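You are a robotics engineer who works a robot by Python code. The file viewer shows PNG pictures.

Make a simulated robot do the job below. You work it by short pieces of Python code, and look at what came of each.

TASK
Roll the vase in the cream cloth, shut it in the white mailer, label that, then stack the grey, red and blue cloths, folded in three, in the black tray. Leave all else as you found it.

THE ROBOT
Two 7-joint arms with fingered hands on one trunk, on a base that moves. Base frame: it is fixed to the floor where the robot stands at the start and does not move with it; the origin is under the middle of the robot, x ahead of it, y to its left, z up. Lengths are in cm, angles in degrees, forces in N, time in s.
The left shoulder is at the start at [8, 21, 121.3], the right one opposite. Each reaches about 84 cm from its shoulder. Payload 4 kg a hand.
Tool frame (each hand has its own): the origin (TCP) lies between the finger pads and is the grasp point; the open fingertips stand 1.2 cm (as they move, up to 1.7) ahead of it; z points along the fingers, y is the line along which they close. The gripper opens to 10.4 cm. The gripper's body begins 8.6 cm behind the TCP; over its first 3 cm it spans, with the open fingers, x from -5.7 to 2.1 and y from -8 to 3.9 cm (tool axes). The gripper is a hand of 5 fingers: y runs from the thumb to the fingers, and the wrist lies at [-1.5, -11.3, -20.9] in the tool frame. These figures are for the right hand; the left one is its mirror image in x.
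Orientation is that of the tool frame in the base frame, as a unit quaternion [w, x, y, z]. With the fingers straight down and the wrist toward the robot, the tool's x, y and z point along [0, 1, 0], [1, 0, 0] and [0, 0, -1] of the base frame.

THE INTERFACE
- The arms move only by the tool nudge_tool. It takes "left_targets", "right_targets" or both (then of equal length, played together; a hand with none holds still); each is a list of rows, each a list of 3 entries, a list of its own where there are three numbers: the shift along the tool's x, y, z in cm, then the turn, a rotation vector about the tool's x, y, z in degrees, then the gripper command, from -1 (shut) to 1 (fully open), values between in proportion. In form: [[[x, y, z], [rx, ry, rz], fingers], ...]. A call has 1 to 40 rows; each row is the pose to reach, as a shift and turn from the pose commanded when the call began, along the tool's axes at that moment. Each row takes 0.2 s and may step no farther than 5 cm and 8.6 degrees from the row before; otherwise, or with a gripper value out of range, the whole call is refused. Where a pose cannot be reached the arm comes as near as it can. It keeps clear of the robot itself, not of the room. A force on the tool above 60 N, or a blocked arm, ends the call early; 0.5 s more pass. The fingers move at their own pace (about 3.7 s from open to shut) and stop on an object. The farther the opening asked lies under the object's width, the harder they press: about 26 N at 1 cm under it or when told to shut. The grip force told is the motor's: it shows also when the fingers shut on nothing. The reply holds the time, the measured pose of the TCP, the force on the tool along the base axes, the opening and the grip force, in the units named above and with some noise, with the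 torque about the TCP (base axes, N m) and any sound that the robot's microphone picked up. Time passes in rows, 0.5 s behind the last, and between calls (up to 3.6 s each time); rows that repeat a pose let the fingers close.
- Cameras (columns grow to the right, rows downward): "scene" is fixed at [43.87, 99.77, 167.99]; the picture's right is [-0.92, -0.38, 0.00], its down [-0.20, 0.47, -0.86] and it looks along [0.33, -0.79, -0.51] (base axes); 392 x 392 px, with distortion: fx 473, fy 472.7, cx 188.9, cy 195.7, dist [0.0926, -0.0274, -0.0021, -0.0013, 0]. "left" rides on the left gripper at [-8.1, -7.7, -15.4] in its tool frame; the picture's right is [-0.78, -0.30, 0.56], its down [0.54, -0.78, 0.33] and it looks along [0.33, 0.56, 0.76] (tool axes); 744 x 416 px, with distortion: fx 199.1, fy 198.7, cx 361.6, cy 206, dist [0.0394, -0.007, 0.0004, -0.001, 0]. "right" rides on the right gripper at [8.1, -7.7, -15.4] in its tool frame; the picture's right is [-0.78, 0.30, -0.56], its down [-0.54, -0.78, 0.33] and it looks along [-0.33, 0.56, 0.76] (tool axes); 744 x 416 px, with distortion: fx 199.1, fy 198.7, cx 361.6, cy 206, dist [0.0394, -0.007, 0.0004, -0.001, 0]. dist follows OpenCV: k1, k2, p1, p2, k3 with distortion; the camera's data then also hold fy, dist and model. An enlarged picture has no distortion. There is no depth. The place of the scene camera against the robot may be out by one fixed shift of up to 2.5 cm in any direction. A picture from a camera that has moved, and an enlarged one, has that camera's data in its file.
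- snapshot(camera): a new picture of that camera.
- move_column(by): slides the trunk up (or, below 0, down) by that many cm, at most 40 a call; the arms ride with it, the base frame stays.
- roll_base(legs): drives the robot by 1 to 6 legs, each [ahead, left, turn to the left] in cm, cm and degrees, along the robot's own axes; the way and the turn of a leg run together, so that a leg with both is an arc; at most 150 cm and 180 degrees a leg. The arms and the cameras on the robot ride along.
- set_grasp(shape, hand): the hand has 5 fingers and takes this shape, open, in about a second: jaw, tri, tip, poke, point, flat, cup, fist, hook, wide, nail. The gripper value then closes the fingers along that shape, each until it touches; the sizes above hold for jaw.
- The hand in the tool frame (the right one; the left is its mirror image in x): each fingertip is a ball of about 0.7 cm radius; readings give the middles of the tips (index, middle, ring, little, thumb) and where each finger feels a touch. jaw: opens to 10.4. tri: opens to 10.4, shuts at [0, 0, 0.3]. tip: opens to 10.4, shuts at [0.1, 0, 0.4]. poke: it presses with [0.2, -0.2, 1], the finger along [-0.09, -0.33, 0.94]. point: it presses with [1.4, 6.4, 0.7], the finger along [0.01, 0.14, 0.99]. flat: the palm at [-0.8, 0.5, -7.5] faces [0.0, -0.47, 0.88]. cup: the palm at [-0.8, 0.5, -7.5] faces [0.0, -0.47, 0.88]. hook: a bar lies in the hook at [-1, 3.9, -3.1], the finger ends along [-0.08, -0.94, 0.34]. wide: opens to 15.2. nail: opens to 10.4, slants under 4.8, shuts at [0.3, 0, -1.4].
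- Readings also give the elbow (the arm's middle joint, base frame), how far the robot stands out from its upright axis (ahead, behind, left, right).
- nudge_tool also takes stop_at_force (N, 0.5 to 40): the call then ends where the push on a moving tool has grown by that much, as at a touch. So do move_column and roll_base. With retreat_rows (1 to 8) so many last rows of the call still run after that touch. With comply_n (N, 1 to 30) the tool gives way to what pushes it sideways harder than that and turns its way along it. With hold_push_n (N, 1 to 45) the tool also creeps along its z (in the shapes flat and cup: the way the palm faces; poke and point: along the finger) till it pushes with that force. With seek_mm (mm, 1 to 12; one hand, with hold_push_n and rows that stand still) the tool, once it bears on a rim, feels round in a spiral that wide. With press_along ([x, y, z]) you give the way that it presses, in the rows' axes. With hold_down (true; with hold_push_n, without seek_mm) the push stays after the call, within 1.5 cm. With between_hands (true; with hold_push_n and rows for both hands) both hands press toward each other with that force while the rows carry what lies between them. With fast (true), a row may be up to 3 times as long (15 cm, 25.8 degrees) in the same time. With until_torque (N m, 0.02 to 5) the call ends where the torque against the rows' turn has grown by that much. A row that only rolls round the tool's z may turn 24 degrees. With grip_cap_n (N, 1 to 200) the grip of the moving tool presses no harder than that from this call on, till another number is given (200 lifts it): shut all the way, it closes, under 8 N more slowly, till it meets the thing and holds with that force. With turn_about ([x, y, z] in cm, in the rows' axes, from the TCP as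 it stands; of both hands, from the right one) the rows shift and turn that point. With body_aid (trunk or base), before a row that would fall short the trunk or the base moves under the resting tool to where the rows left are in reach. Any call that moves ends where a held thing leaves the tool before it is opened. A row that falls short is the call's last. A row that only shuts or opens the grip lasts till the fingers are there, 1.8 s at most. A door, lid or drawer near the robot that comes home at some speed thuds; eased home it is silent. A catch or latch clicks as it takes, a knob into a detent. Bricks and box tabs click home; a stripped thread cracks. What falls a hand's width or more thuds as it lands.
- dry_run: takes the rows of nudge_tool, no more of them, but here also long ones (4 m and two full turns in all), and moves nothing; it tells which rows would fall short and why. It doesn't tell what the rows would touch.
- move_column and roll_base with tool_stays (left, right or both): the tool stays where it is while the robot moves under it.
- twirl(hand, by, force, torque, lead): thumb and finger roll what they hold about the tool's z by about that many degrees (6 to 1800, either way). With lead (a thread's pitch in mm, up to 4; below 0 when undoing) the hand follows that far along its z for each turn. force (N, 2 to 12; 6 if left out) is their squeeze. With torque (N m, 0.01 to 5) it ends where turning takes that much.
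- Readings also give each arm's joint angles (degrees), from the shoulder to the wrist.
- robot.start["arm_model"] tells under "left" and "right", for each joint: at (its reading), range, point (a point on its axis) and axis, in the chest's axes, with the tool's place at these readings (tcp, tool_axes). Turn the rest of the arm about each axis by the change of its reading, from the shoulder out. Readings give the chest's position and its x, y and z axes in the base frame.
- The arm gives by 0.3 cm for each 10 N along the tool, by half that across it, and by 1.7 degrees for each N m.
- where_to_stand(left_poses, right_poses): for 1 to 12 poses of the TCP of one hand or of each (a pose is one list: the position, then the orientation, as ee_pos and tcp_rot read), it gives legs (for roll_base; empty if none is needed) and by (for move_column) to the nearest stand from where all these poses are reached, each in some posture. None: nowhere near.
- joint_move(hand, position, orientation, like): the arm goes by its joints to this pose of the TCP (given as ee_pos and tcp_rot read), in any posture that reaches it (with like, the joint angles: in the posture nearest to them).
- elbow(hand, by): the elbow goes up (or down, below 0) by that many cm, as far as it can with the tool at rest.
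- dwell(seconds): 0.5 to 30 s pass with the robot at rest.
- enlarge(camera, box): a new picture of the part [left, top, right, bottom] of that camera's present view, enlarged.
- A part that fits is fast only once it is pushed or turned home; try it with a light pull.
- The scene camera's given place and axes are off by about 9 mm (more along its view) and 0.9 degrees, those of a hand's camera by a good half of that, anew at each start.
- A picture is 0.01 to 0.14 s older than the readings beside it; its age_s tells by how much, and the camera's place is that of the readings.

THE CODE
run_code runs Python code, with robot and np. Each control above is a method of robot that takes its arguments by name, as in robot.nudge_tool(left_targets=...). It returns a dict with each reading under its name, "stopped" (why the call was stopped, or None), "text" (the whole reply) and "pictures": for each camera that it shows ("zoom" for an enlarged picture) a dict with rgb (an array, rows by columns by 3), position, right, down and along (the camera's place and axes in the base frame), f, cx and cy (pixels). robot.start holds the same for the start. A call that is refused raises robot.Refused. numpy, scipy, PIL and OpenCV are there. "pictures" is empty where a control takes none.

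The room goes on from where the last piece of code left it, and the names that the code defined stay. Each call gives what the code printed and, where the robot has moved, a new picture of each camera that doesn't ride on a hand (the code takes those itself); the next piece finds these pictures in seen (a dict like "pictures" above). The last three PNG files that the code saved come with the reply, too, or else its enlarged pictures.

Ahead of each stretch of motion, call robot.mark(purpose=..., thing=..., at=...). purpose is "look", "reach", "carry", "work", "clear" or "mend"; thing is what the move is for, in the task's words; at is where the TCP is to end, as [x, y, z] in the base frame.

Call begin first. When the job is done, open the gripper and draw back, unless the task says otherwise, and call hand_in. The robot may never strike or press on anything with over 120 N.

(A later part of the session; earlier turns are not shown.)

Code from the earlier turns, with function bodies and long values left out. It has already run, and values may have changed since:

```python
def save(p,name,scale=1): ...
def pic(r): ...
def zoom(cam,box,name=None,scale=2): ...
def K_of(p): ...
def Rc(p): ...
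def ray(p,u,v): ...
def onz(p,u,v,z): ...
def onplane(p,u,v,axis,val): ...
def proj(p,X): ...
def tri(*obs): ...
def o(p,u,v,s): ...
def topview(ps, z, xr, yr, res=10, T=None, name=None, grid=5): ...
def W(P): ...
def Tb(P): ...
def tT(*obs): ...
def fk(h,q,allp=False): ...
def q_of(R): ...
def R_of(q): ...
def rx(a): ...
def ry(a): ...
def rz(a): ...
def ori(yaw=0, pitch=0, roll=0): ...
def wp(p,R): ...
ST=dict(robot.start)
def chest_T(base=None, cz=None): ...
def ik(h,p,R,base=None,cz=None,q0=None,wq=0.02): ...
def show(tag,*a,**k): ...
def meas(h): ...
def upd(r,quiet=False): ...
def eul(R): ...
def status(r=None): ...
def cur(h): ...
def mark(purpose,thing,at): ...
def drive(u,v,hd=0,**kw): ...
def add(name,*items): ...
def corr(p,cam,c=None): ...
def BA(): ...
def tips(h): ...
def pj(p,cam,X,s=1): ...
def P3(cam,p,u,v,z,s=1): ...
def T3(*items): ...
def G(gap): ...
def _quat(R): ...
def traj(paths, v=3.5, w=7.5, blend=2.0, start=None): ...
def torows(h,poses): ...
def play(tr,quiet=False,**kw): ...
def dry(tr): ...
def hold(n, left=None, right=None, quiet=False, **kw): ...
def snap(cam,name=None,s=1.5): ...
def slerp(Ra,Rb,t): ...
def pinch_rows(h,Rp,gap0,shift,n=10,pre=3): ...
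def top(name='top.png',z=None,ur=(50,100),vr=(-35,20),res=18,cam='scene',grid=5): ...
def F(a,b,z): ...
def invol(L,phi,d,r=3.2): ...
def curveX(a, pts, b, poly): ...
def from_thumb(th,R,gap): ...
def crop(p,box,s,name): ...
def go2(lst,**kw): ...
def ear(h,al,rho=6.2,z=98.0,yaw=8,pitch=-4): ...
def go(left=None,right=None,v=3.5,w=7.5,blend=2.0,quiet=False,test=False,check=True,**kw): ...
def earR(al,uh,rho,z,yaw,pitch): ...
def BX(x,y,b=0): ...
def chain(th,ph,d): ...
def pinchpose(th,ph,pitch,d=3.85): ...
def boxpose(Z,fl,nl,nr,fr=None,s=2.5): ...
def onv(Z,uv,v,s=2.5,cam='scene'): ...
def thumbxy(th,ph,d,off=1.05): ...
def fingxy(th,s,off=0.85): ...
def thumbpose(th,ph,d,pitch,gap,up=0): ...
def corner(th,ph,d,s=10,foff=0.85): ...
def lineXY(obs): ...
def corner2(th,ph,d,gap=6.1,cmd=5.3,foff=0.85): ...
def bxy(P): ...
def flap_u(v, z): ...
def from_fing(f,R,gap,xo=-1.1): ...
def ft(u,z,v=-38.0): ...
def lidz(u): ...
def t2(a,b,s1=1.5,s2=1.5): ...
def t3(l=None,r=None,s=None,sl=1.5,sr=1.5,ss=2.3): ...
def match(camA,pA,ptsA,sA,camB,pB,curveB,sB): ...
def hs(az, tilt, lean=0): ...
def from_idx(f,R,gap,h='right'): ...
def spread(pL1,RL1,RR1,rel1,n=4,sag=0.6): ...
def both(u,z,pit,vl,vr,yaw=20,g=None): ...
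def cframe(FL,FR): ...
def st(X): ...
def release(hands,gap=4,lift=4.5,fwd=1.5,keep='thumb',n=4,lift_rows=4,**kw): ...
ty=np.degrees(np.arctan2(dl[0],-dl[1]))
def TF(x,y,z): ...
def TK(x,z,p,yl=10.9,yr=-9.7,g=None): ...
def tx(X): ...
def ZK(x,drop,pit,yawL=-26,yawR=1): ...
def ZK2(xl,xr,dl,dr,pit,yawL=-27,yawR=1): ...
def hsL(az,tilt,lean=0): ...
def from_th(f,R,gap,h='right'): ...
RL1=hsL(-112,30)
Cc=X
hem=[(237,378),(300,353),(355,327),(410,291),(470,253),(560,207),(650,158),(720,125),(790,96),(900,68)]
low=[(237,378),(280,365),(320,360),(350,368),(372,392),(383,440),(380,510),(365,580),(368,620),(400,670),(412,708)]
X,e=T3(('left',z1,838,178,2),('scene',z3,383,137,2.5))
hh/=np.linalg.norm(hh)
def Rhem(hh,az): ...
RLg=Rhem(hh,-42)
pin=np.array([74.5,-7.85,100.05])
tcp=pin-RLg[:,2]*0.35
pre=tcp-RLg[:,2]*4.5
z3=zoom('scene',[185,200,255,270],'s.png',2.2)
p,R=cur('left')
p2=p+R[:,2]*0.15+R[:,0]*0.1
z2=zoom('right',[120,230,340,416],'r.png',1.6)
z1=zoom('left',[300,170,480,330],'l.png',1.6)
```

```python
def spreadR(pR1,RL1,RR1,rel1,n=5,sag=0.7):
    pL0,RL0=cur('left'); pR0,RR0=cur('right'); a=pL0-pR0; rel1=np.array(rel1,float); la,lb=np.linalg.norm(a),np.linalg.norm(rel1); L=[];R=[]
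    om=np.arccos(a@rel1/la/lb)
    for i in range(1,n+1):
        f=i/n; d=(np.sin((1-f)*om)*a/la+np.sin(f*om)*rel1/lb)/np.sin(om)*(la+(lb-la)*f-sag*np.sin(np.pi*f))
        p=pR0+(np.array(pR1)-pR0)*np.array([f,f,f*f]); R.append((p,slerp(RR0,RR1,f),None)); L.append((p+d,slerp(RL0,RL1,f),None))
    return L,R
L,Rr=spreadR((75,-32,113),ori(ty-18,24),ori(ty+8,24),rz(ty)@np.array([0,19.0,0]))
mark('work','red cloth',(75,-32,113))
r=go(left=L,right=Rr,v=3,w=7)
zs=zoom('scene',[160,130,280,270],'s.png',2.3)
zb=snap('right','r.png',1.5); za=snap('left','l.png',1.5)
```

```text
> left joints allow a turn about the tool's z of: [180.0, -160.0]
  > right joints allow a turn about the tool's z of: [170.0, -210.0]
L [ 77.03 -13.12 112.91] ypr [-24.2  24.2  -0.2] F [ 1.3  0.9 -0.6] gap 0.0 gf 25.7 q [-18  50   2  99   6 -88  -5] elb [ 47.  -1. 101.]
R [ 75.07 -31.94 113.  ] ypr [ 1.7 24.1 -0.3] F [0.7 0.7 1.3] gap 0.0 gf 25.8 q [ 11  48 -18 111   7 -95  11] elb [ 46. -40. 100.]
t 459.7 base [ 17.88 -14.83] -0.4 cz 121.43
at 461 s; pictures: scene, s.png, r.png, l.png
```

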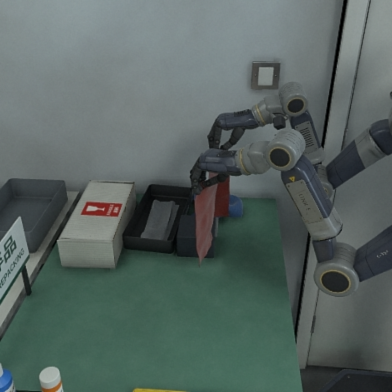

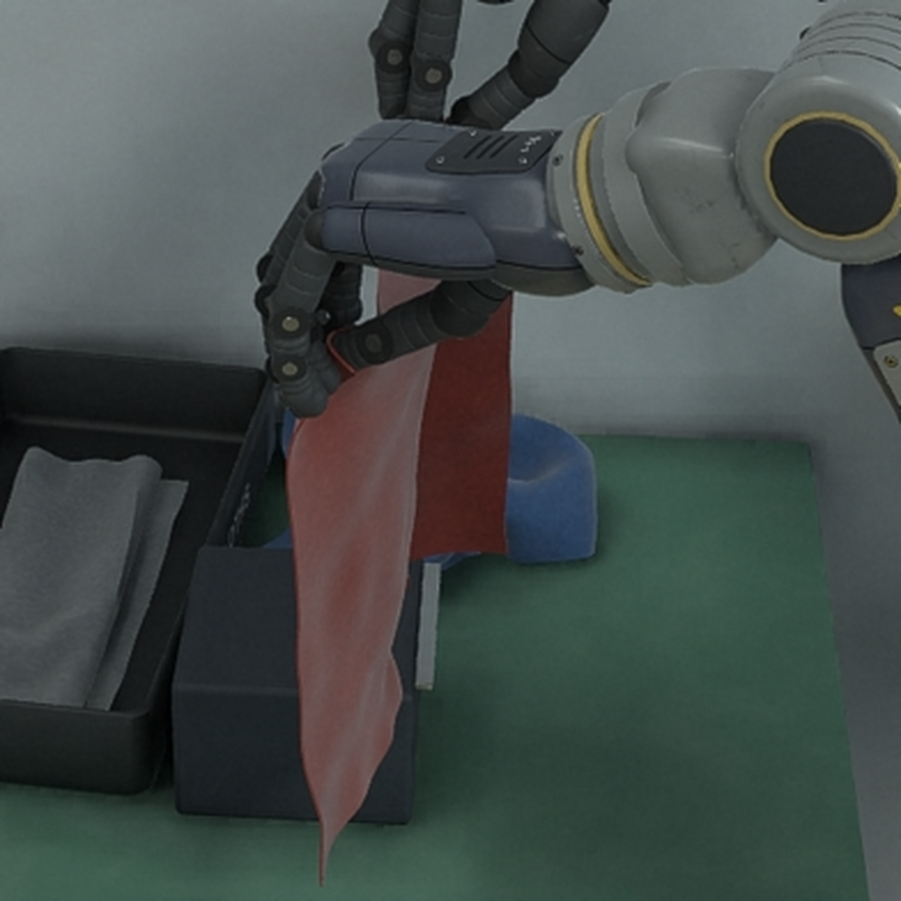

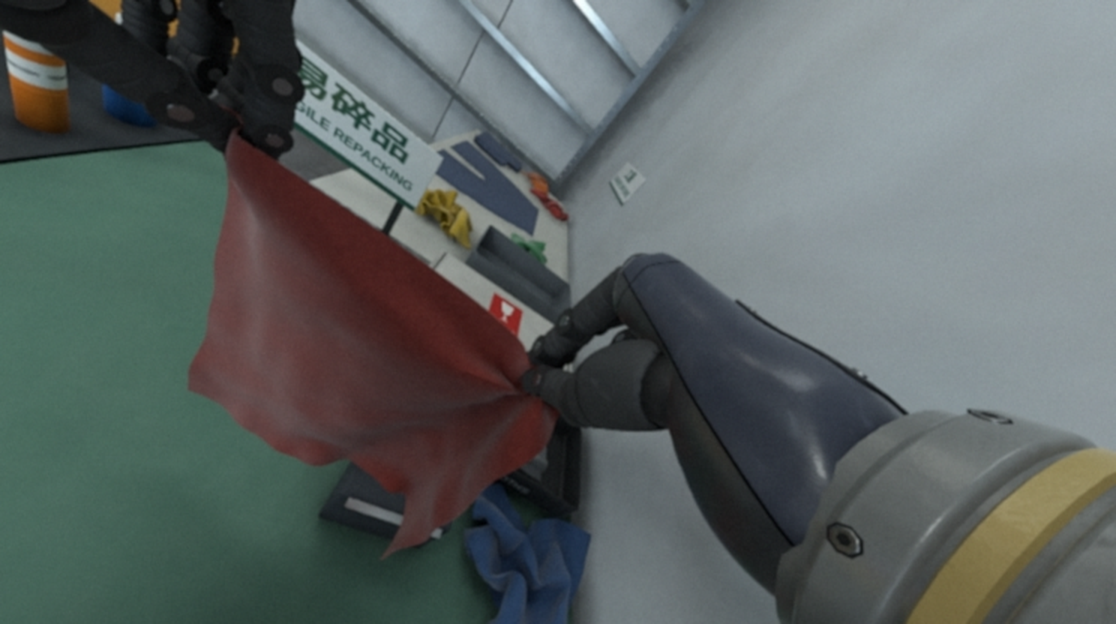

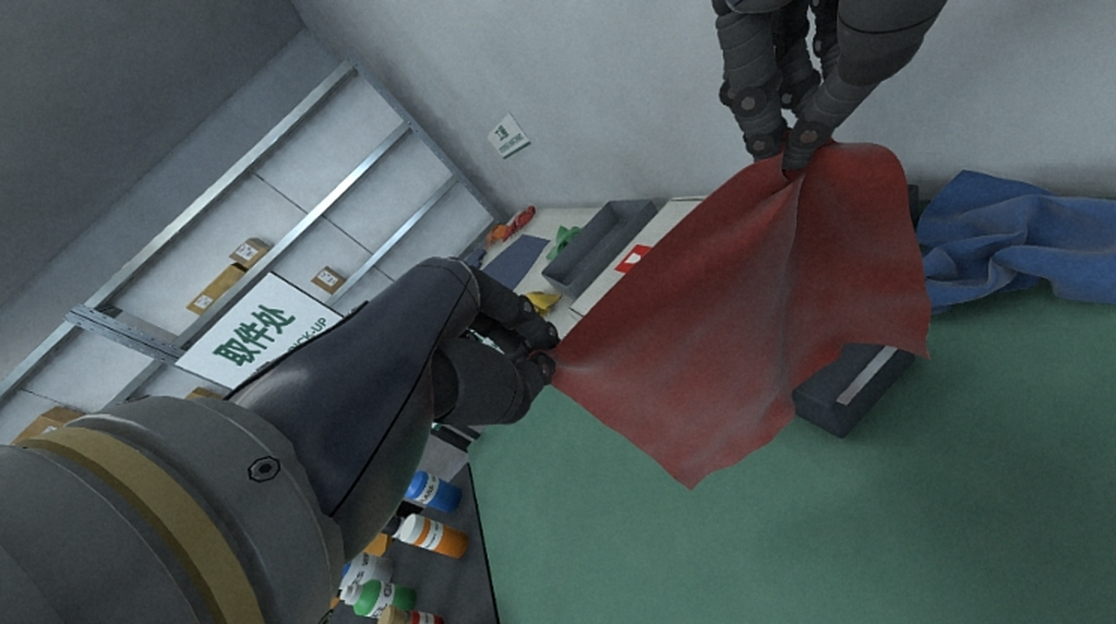

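```python
zs=zoom('scene',[160,130,280,270],'s.png',2.3)
zb=snap('right'); za=snap('left')
BL,e=t3(l=(692,490),r=(189,389),s=(322,885)); print('BL',BL,e)
BR,e=t3(l=(930,358),r=(381,559),s=(508,555)); print('BR',BR,e)
botR=[(189,389),(215,400),(240,425),(280,452),(315,465),(350,460),(385,485),(405,495),(403,520),(381,559)]
_=match('left',za,[(730,467),(770,440),(795,412),(792,392),(820,368),(845,345),(890,346)],1.5,'right',zb,botR,1.5)
z1=zoom('left',[460,60,640,200],'l.png',1.8)
z2=zoom('right',[290,220,410,340],'r.png',1.8)
```

```text
BL [ 77.95 -13.32  88.72] [0.29, 0.21, 0.12]
BR [ 70.74 -33.31  92.  ] [0.63, 0.61, 0.27]
(730, 467) [([75.9, -17.7, 91.3], 0.02), ([-240.7, 36.2, 824.3], 0.33)]
(770, 440) [([74.0, -21.3, 93.9], 0.02), ([83.0, -25.8, 71.8], 0.01), ([-377.0, 201.2, 1204.4], 0.04)]
(795, 412) [([71.0, -22.2, 101.4], 0.01), ([74.7, -25.0, 92.2], 0.02), ([106.2, -48.5, 14.9], 0.02)]
(792, 392) [([68.8, -20.9, 108.2], 0.01), ([76.3, -26.9, 91.0], 0.14)]
(820, 368) [([67.8, -21.7, 110.1], 0.0), ([71.6, -25.7, 101.3], 0.02), ([73.0, -27.0, 98.2], 0.02)]
(845, 345) [([67.2, -22.3, 111.4], 0.0), ([69.4, -25.1, 106.2], 0.0), ([71.2, -27.4, 102.1], 0.0)]
(890, 346) [([72.2, -32.5, 94.6], 0.03)]
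at 461 s; pictures: s.png, l.png, r.png
```

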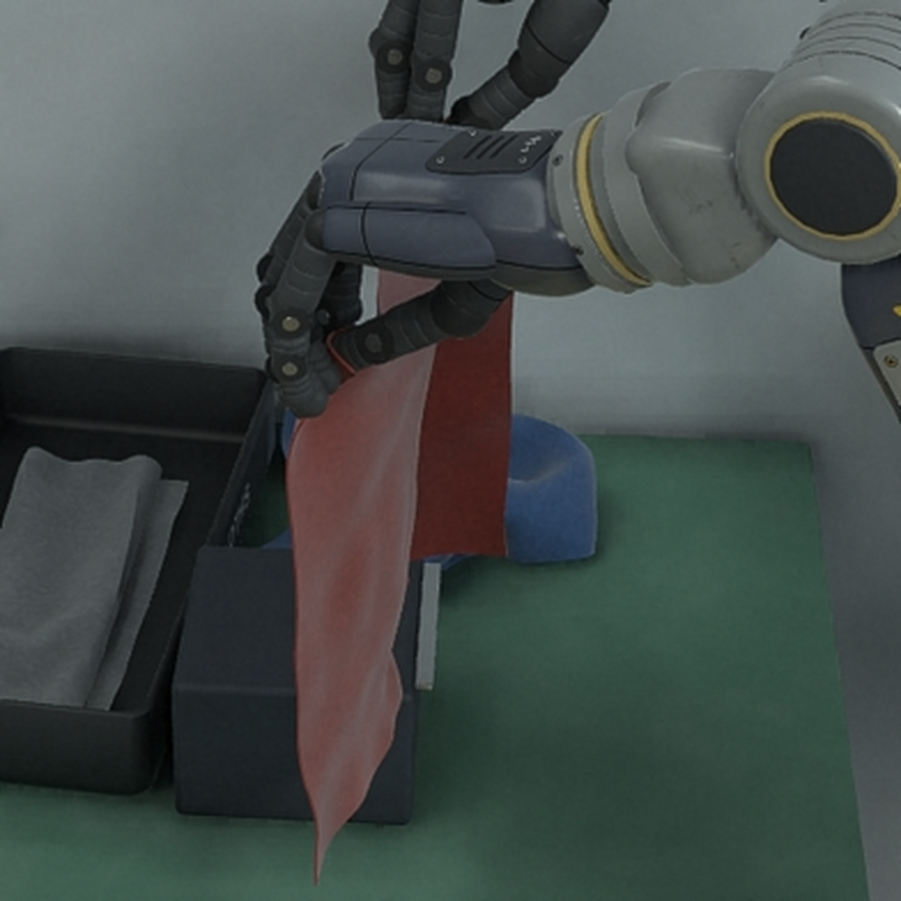

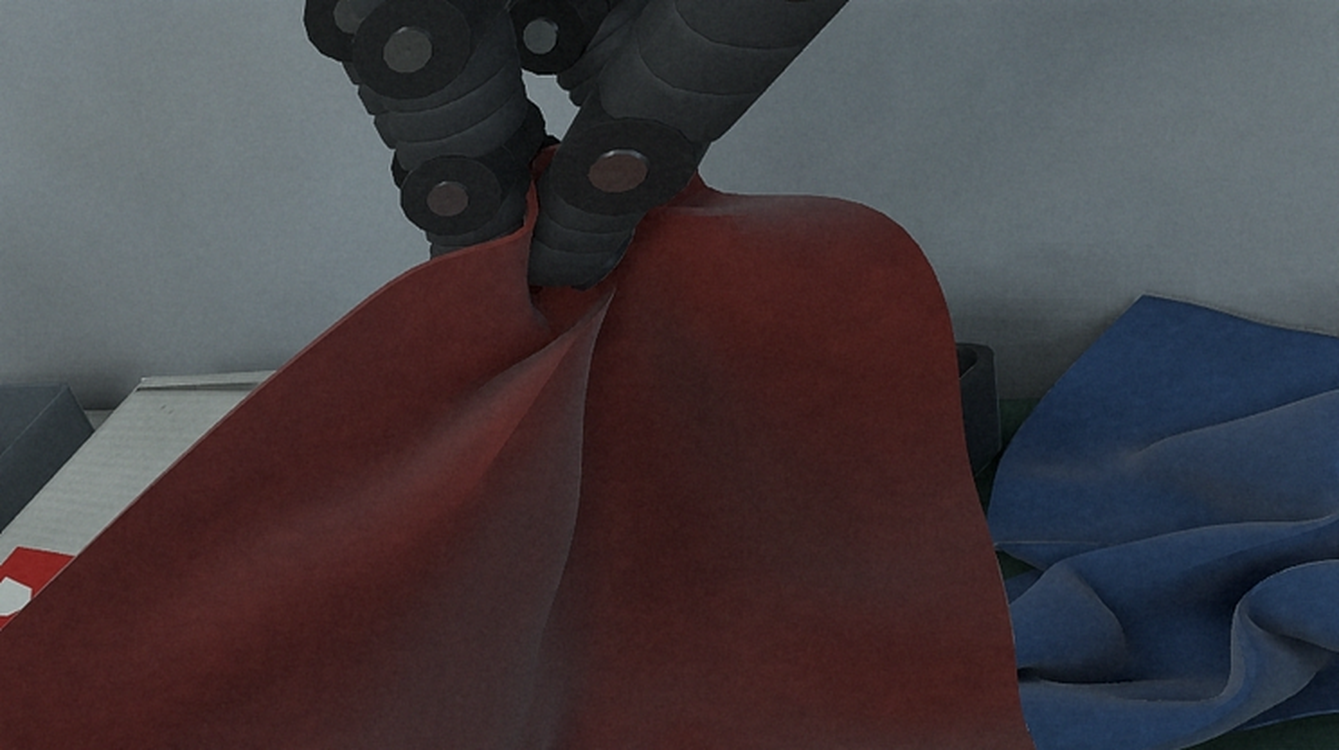

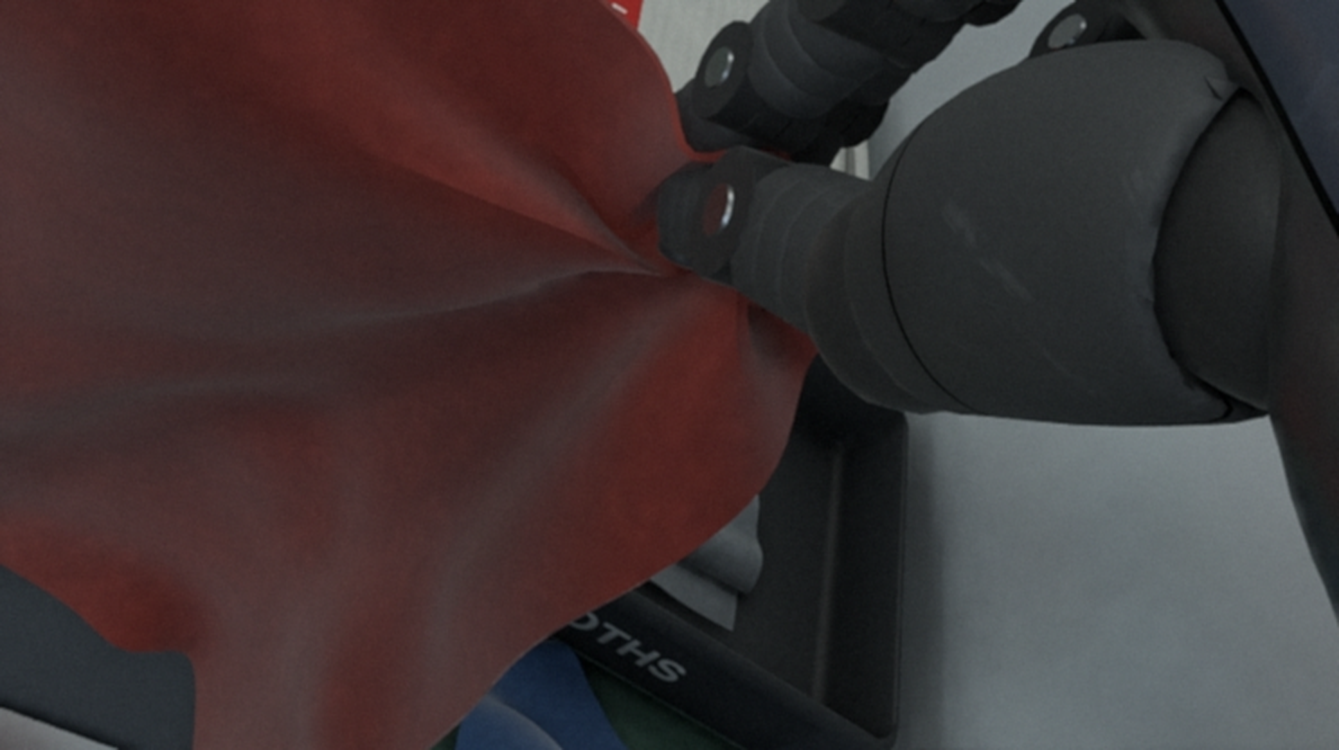

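```python
z1=zoom('left',[430,150,660,345],'l.png',1.8)
z2=zoom('right',[110,220,380,400],'r.png',1.8)
z3=zoom('scene',[180,165,250,270],'s.png',2.3)
print(tips('left').round(1)); print(tips('right').round(1))
```

```text
[[ 77.5 -14.3 112.8]
 [ 78.  -12.4 112.8]
 [ 78.3 -10.7 113. ]
 [ 78.6  -9.1 114. ]
 [ 77.3 -13.3 113.3]]
[[ 75.5 -31.4 112.8]
 [ 75.6 -32.6 112.6]
 [ 75.1 -34.6 112.9]
 [ 74.8 -36.2 114.3]
 [ 74.8 -31.9 112.6]]
at 461 s; pictures: l.png, r.png, s.png
```

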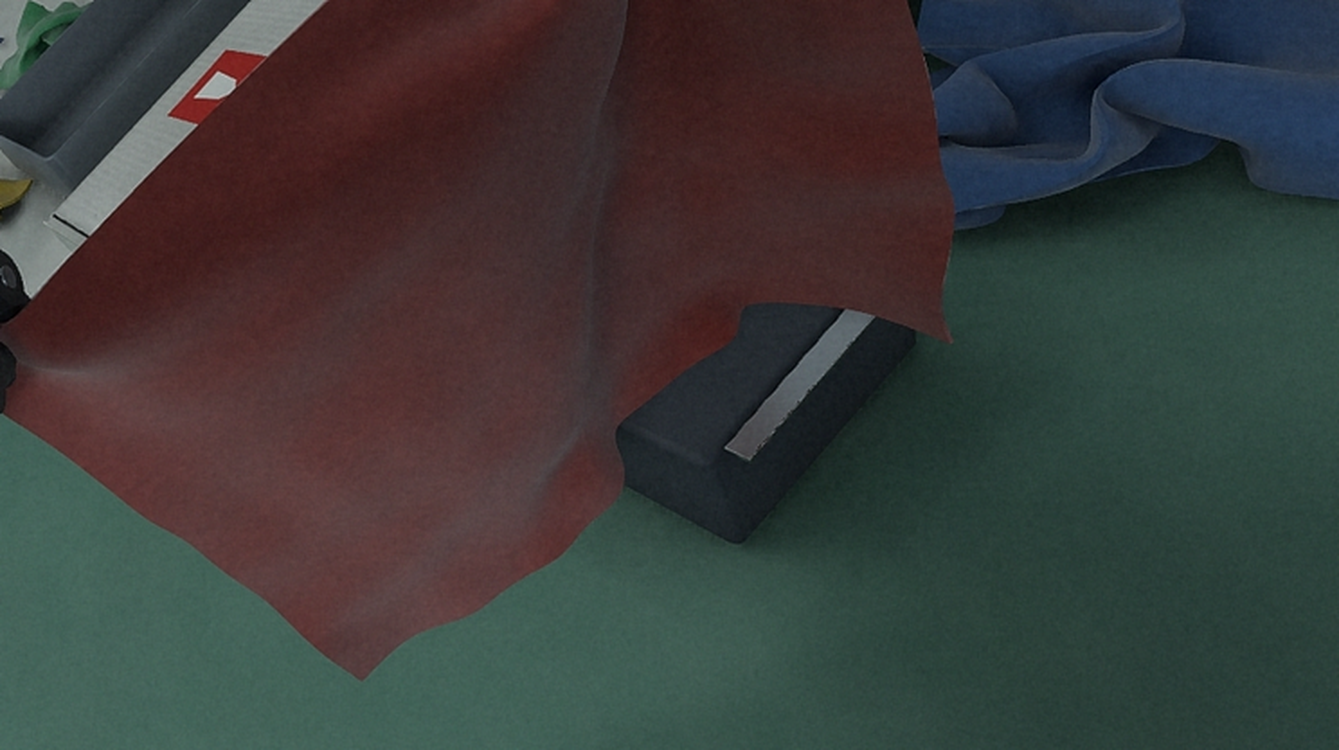

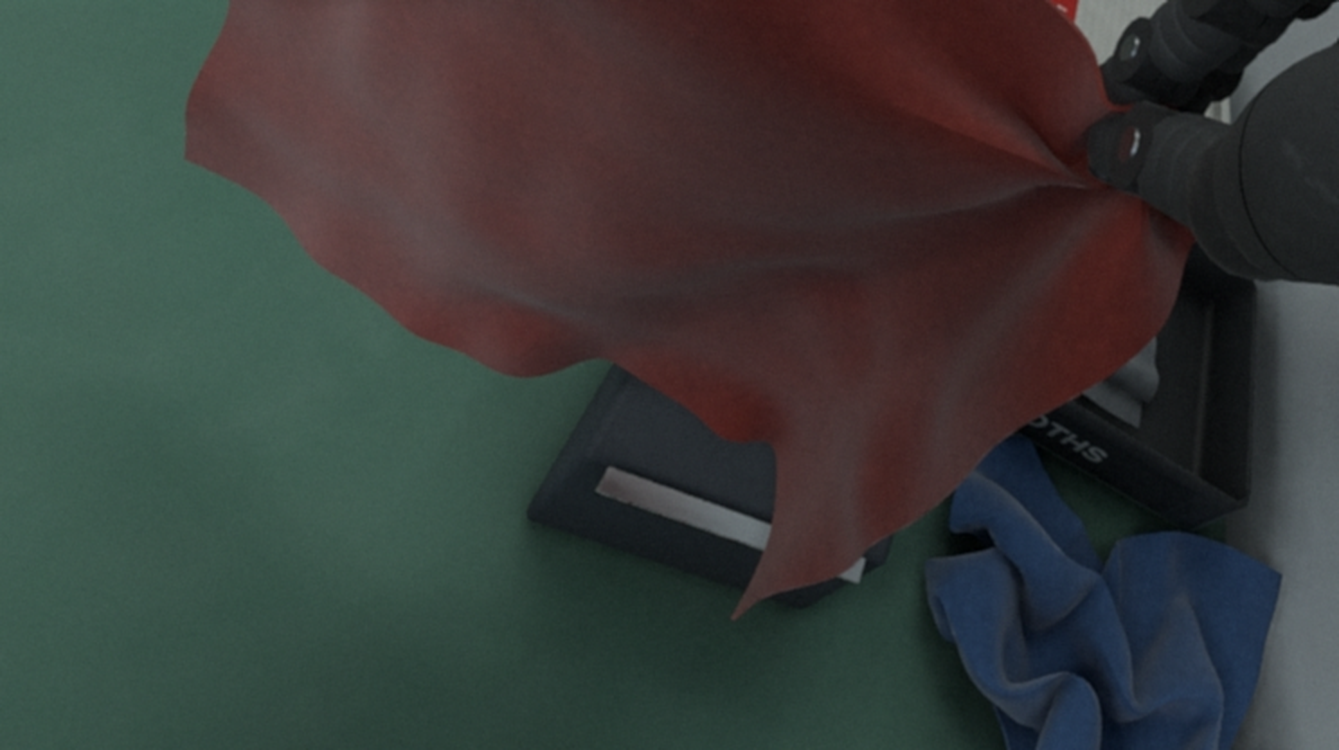

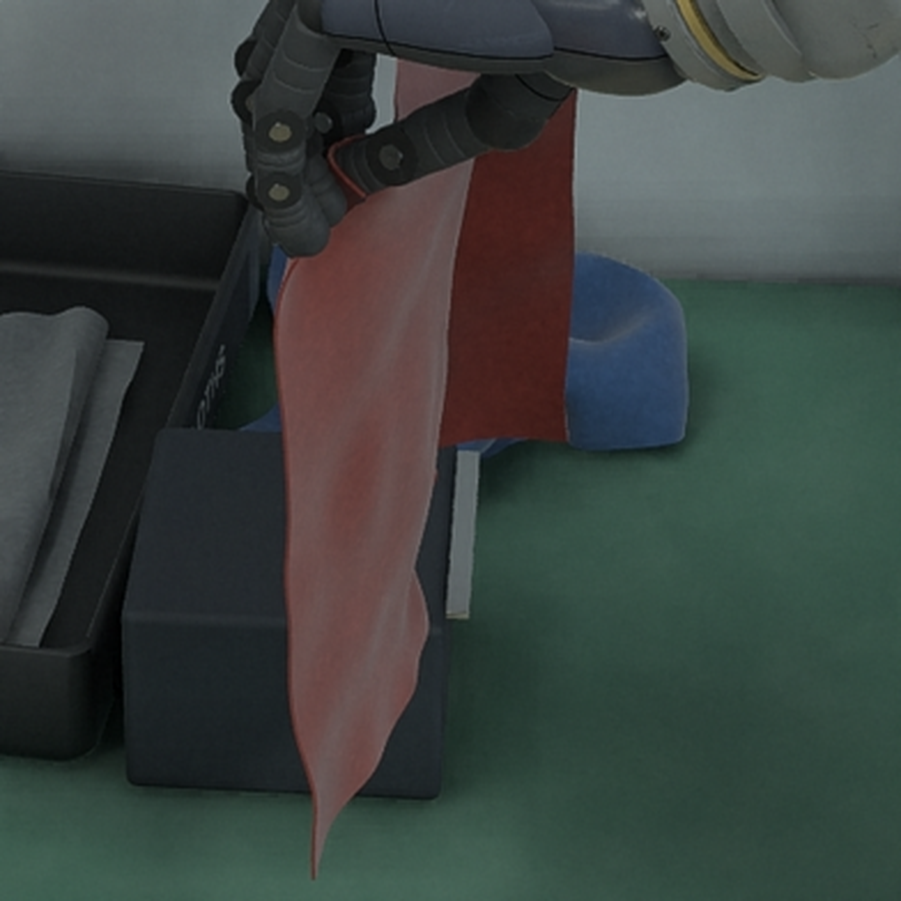

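```python
BL,e=T3(('left',z1,362,680,1.8),('right',z2,185,158,1.8),('scene',z3,314,879,2.3)); print('BL',BL.round(2),e)
BR,e=T3(('left',z1,953,343,1.8),('right',z2,733,620,1.8),('scene',z3,569,443,2.3)); print('BR',BR.round(2),e)
print(T3(('left',z1,953,343,1.8),('scene',z3,569,443,2.3)), T3(('right',z2,733,620,1.8),('scene',z3,569,443,2.3)))
for a,b in [((622,480),(520,376)),((616,432),(605,359)),((737,335),(735,441)),((745,306),(772,444))]:
    X,e=T3(('left',z1,*a,1.8),('right',z2,*b,1.8)); print(X.round(2),np.round(e,2))
print(np.linalg.norm(BL-cur('left')[0]),np.linalg.norm(BR-cur('right')[0]))
```

```text
BL [ 78.11 -13.31  88.66] [0.21, 0.17, 0.06]
BR [ 71.01 -33.98  91.39] [0.27, 0.18, 0.13]
(array([ 71.07, -34.45,  91.01]), [0.12, 0.12]) (array([ 70.99, -33.78,  91.39]), [0.03, 0.03])
[ 74.44 -24.78  92.74] [0.08 0.08]
[ 76.18 -26.68  91.43] [0. 0.]
[ 74.82 -31.31  92.83] [0. 0.]
[ 75.18 -32.47  92.83] [0.04 0.04]
24.364261404936045 22.06390543526759
at 461 s; pictures: none, as the robot has not moved
```

```python
zf=81.7; LhL,LhR=24.3,22.0; yl,yr=11.0,-8.3
mark('carry','red cloth',TF(-1,yr,109))
r=drive(37,-15,0)
kL=[(TF(-0.5,yl+6,113),ori(ty-22,24),None),(TF(-1,yl,110.8),ori(ty-24,24),None)]
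kR=[(TF(-0.5,yr+6,110.8),ori(ty+6,24),None),(TF(-1,yr,108.5),ori(ty+5,24),None)]
r=go(left=kL,right=kR,v=[2.6,1.8],blend=3)
zs=zoom('scene',[115,140,215,255],'s.png',2.4)
zb=snap('right','r.png',1.5); za=snap('left','l.png',1.5)
```

```text
L [ 96.51 -12.95 112.85] ypr [-23.9  24.2  -0.1] F [-0.1 -1.1 -0.4] gap 0.0 gf 25.8 q [-18  50   2  99   6 -88  -5] elb [ 66.  -1. 101.]
R [ 94.65 -31.78 112.92] ypr [ 2.  24.1 -0.2] F [-0.5  0.4  1. ] gap 0.0 gf 25.9 q [ 11  48 -18 111   7 -95  11] elb [ 66. -40. 100.]
t 463.1 base [ 37.41 -14.93] 0.1 cz 121.43
  > left joints allow a turn about the tool's z of: [110.0, -100.0]
  > right joints allow a turn about the tool's z of: [150.0, -180.0]
L [ 93.28 -34.77 110.95] ypr [-29.9  24.1  -0.3] F [0.7 0.2 0.7] gap 0.0 gf 25.6 q [-38  57  -9  78  -7 -75  14] elb [ 64.  -8. 103.]
R [ 91.25 -54.04 108.6 ] ypr [-1.2 24.  -0. ] F [0.7 0.4 0.3] gap 0.0 gf 25.7 q [ 36  40  -1 106  30 -90 -18] elb [ 60. -46.  97.]
t 467.1 base [ 37.42 -14.93] 0.1 cz 121.43
at 468 s; pictures: scene, s.png, r.png, l.png
```

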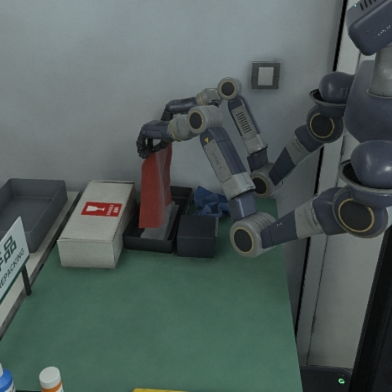

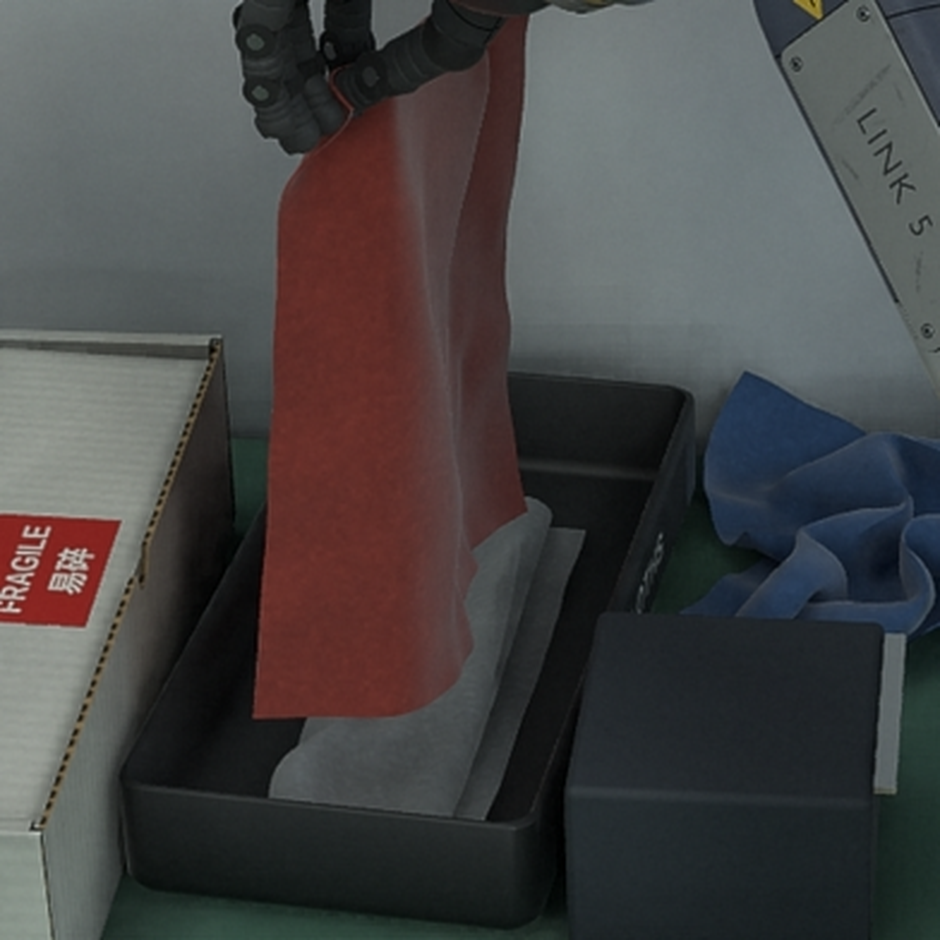

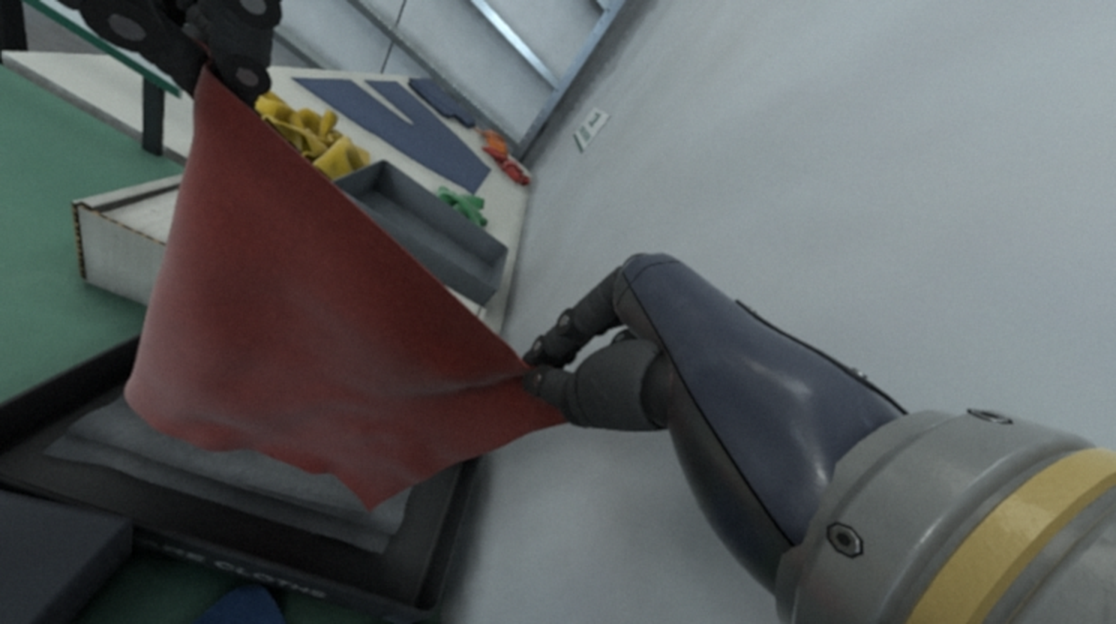

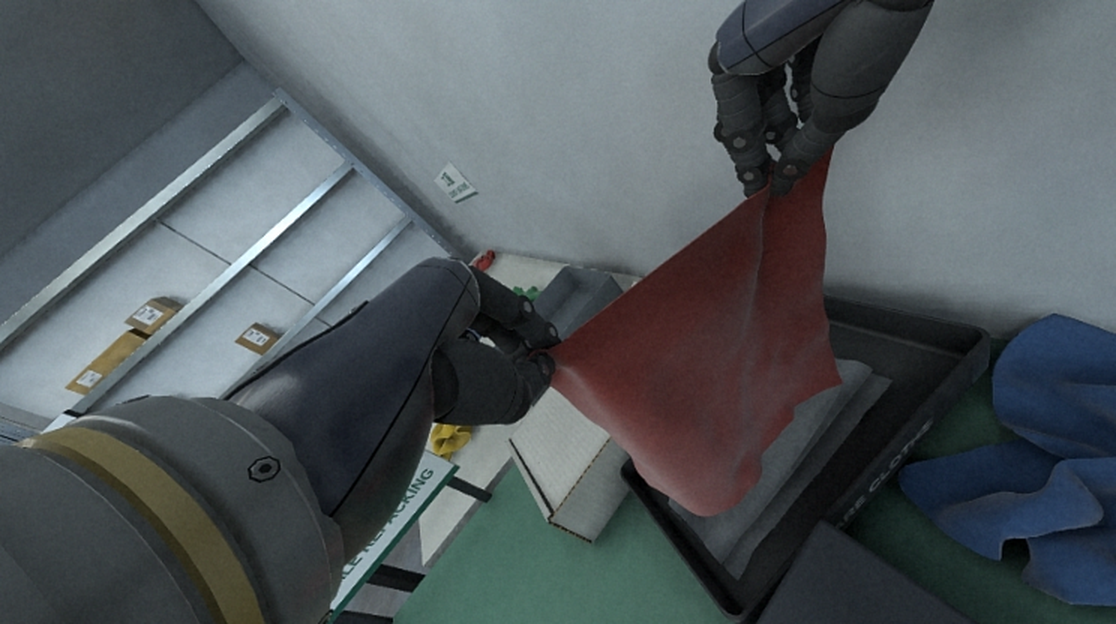

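```python
zs=zoom('scene',[115,140,215,255],'s.png',2.4)
z1=zoom('left',[400,220,590,360],'l.png',1.6)
z2=zoom('right',[70,220,290,350],'r.png',1.6)
```

```text
at 468 s; pictures: s.png, l.png, r.png
```

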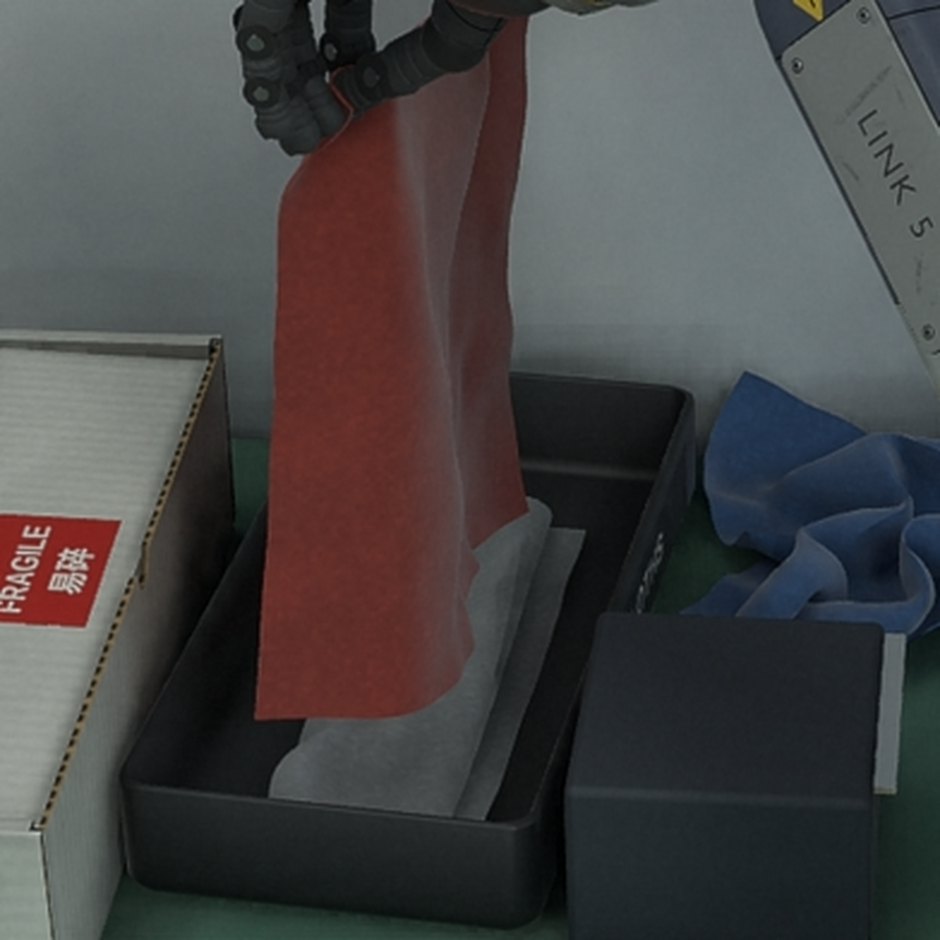

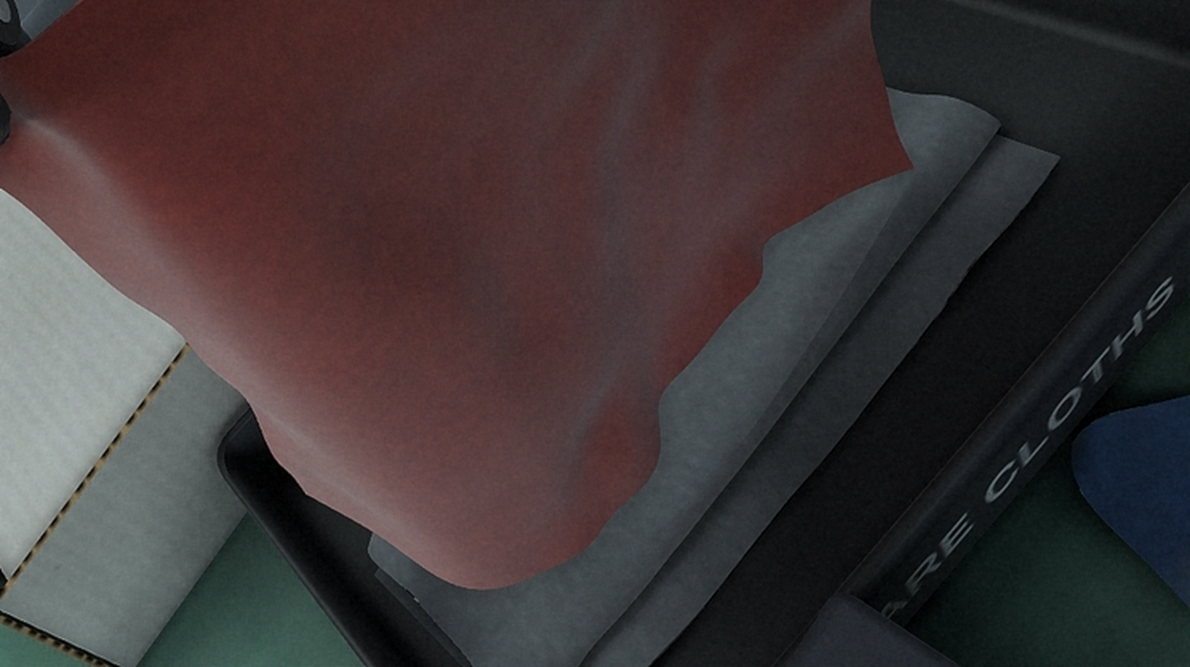

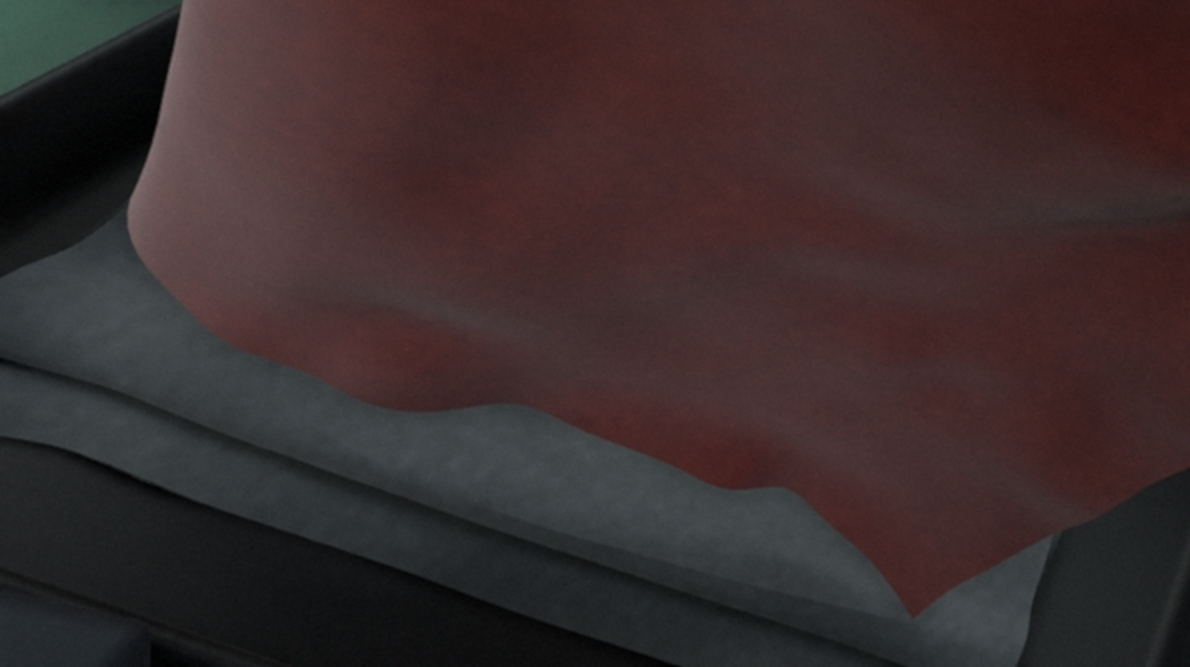

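```python
BL,e=T3(('left',z1,306,493,1.6),('scene',zs,256,719,2.4)); print('BL',tx(BL).round(2),e)
BR,e=T3(('left',z1,913,168,1.6),('right',z2,914,617,1.6),('scene',zs,528,511,2.4)); print('BR',tx(BR).round(2),e)
print(tx(T3(('left',z1,913,168,1.6),('scene',zs,528,511,2.4))[0]).round(2))
for a,b,s_ in [((480,588),(130,235),(400,715)),((580,553),(215,337),(458,685)),((657,460),(400,411),(473,650)),((663,395),(515,405),None),((762,275),(730,489),(477,565)),((768,242),(785,488),None)]:
    X,e=T3(('left',z1,*a,1.6),('right',z2,*b,1.6)); o_=''
    if s_: X2,e2=T3(('left',z1,*a,1.6),('scene',zs,*s_,2.4)); o_=(tx(X2).round(1),np.round(e2,2))
    print(tx(X).round(1),np.round(e,2),o_)
print(tx(cur('left')[0]),tx(cur('right')[0]))
for p in [(1060,157),(1000,125)]: print('grey',tx(P3('left',z1,*p,80.6,1.6)).round(1))
```

```text
BL [ 3.15 13.69 86.76] [0.09, 0.09]
BR [-1.97 -7.73 83.47] [0.26, 0.21, 0.11]
[-1.86 -8.18 83.09]
[-2.5 11.4 87.1] [0.07 0.07] (array([-1.9, 11.5, 86. ]), array([0.11, 0.11]))
[-3.7  8.6 87.4] [0.01 0.01] (array([-3.2,  8.6, 85.6]), array([0.07, 0.07]))
[-3.5  5.1 87.2] [0. 0.] (array([-2.8,  4.8, 84.8]), array([0.11, 0.11]))
[-2.6  3.5 87.2] [0.01 0.01] 
[-2.1 -1.5 86.6] [0.01 0.01] (array([-1.2, -2.2, 84.1]), array([0.04, 0.04]))
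[-1.6 -2.5 86.4] [0.03 0.03] 
[ -1.   11.  110.8] [ -1.   -8.3 108.5]
grey [ -3.5 -11.6  80.6]
grey [ -1.8 -12.   80.6]
at 468 s; pictures: none, as the robot has not moved
```

```python
z1=zoom('left',[465,70,590,170],'l.png',1.6)
z2=zoom('right',[300,210,420,310],'r.png',1.6)
z3=zoom('right',[100,0,220,100],'s.png',1.6)
print(tips('right').round(2)); print({k:v for k,v in ST.items() if 'touch' in k.lower() or 'feel' in k.lower()})
```

```text
[[ 91.68 -53.5  108.4 ]
 [ 91.66 -54.72 108.3 ]
 [ 91.13 -56.73 108.53]
 [ 90.79 -58.31 109.86]
 [ 90.95 -53.96 108.19]]
{'left_touch': [None, None, [3.2, 2.67, 0.36], None, None], 'right_touch': [[1.16, 9.52, -1.9], [-1.13, 10.55, -1.67], [-3.26, 9.61, -1.89], None, None]}
at 468 s; pictures: l.png, r.png, s.png
```

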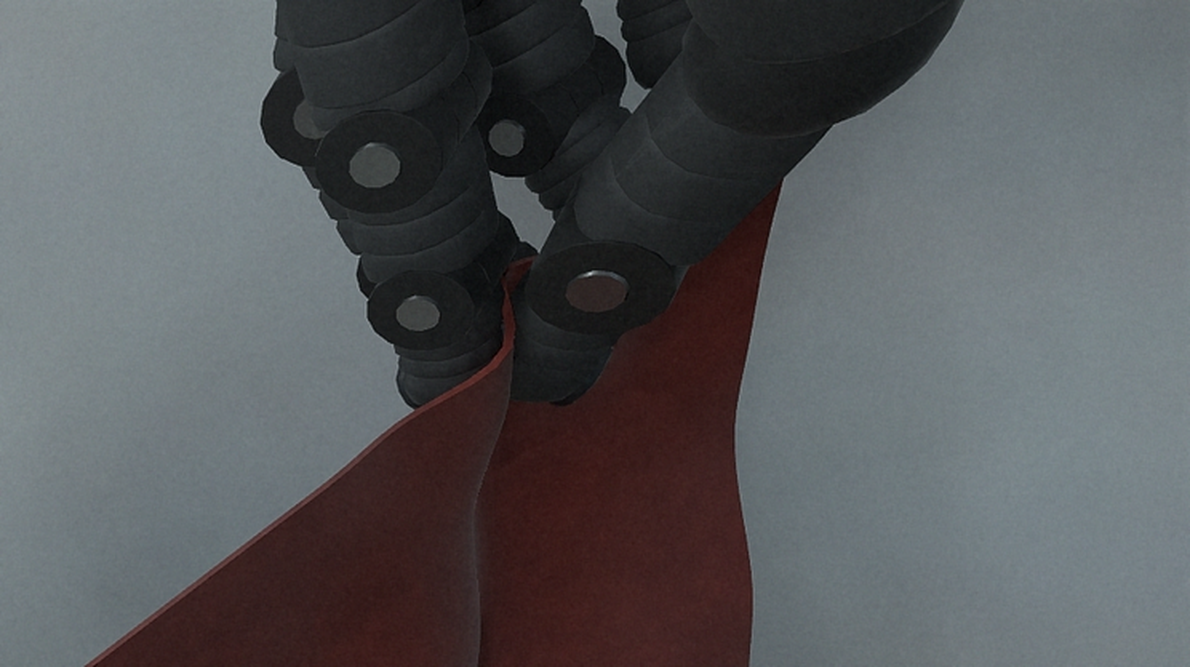

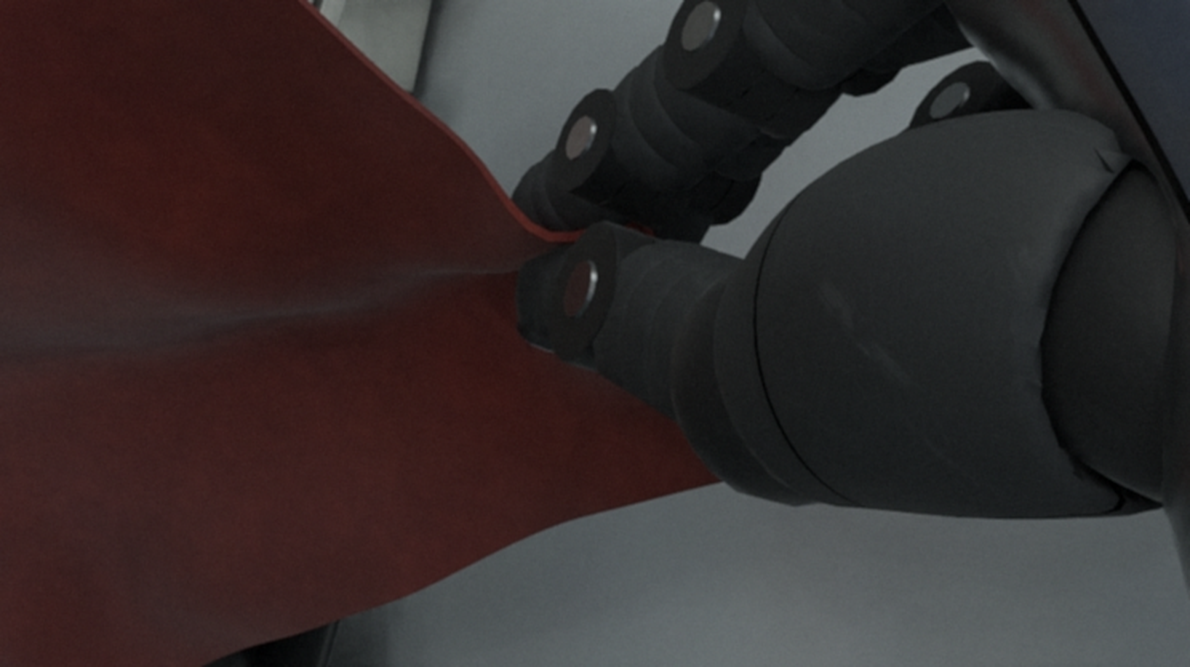

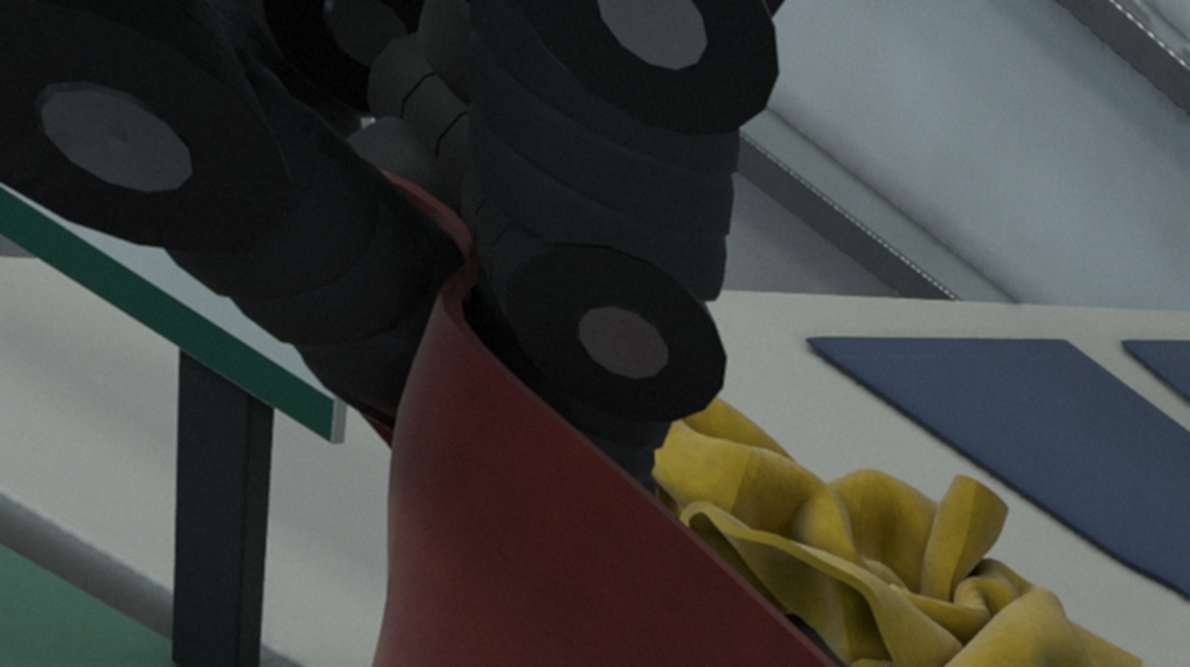

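```python
yl,yr=11.0,-8.2
mark('carry','red cloth',TF(-2.3,yr,109.3))
r=go(left=[(TF(-2.3,yl,108.3),ori(ty-22,24),None)],right=[(TF(-2.3,yr,109.3),ori(ty+5,24),None)],v=0.8,blend=2)
r=robot.dwell(seconds=0.5); upd(r,quiet=True)
```

```text
> left joints allow a turn about the tool's z of: [120.0, -110.0]
  > right joints allow a turn about the tool's z of: [140.0, -170.0]
L [ 92.05 -34.6  108.44] ypr [-28.   23.9  -0.3] F [ 2.1 -0.4 -0.8] gap 0.0 gf 25.7 q [-39  52 -10  81 -11 -74  18] elb [ 63.  -8. 102.]
R [ 90.   -53.75 109.35] ypr [-1.2 24.  -0. ] F [ 1.2 -0.4  0.1] gap 0.0 gf 26.8 q [ 37  40   0 109  30 -92 -17] elb [ 60. -47.  97.]
t 470.1 base [ 37.42 -14.93] 0.1 cz 121.43
at 471 s; pictures: scene
```

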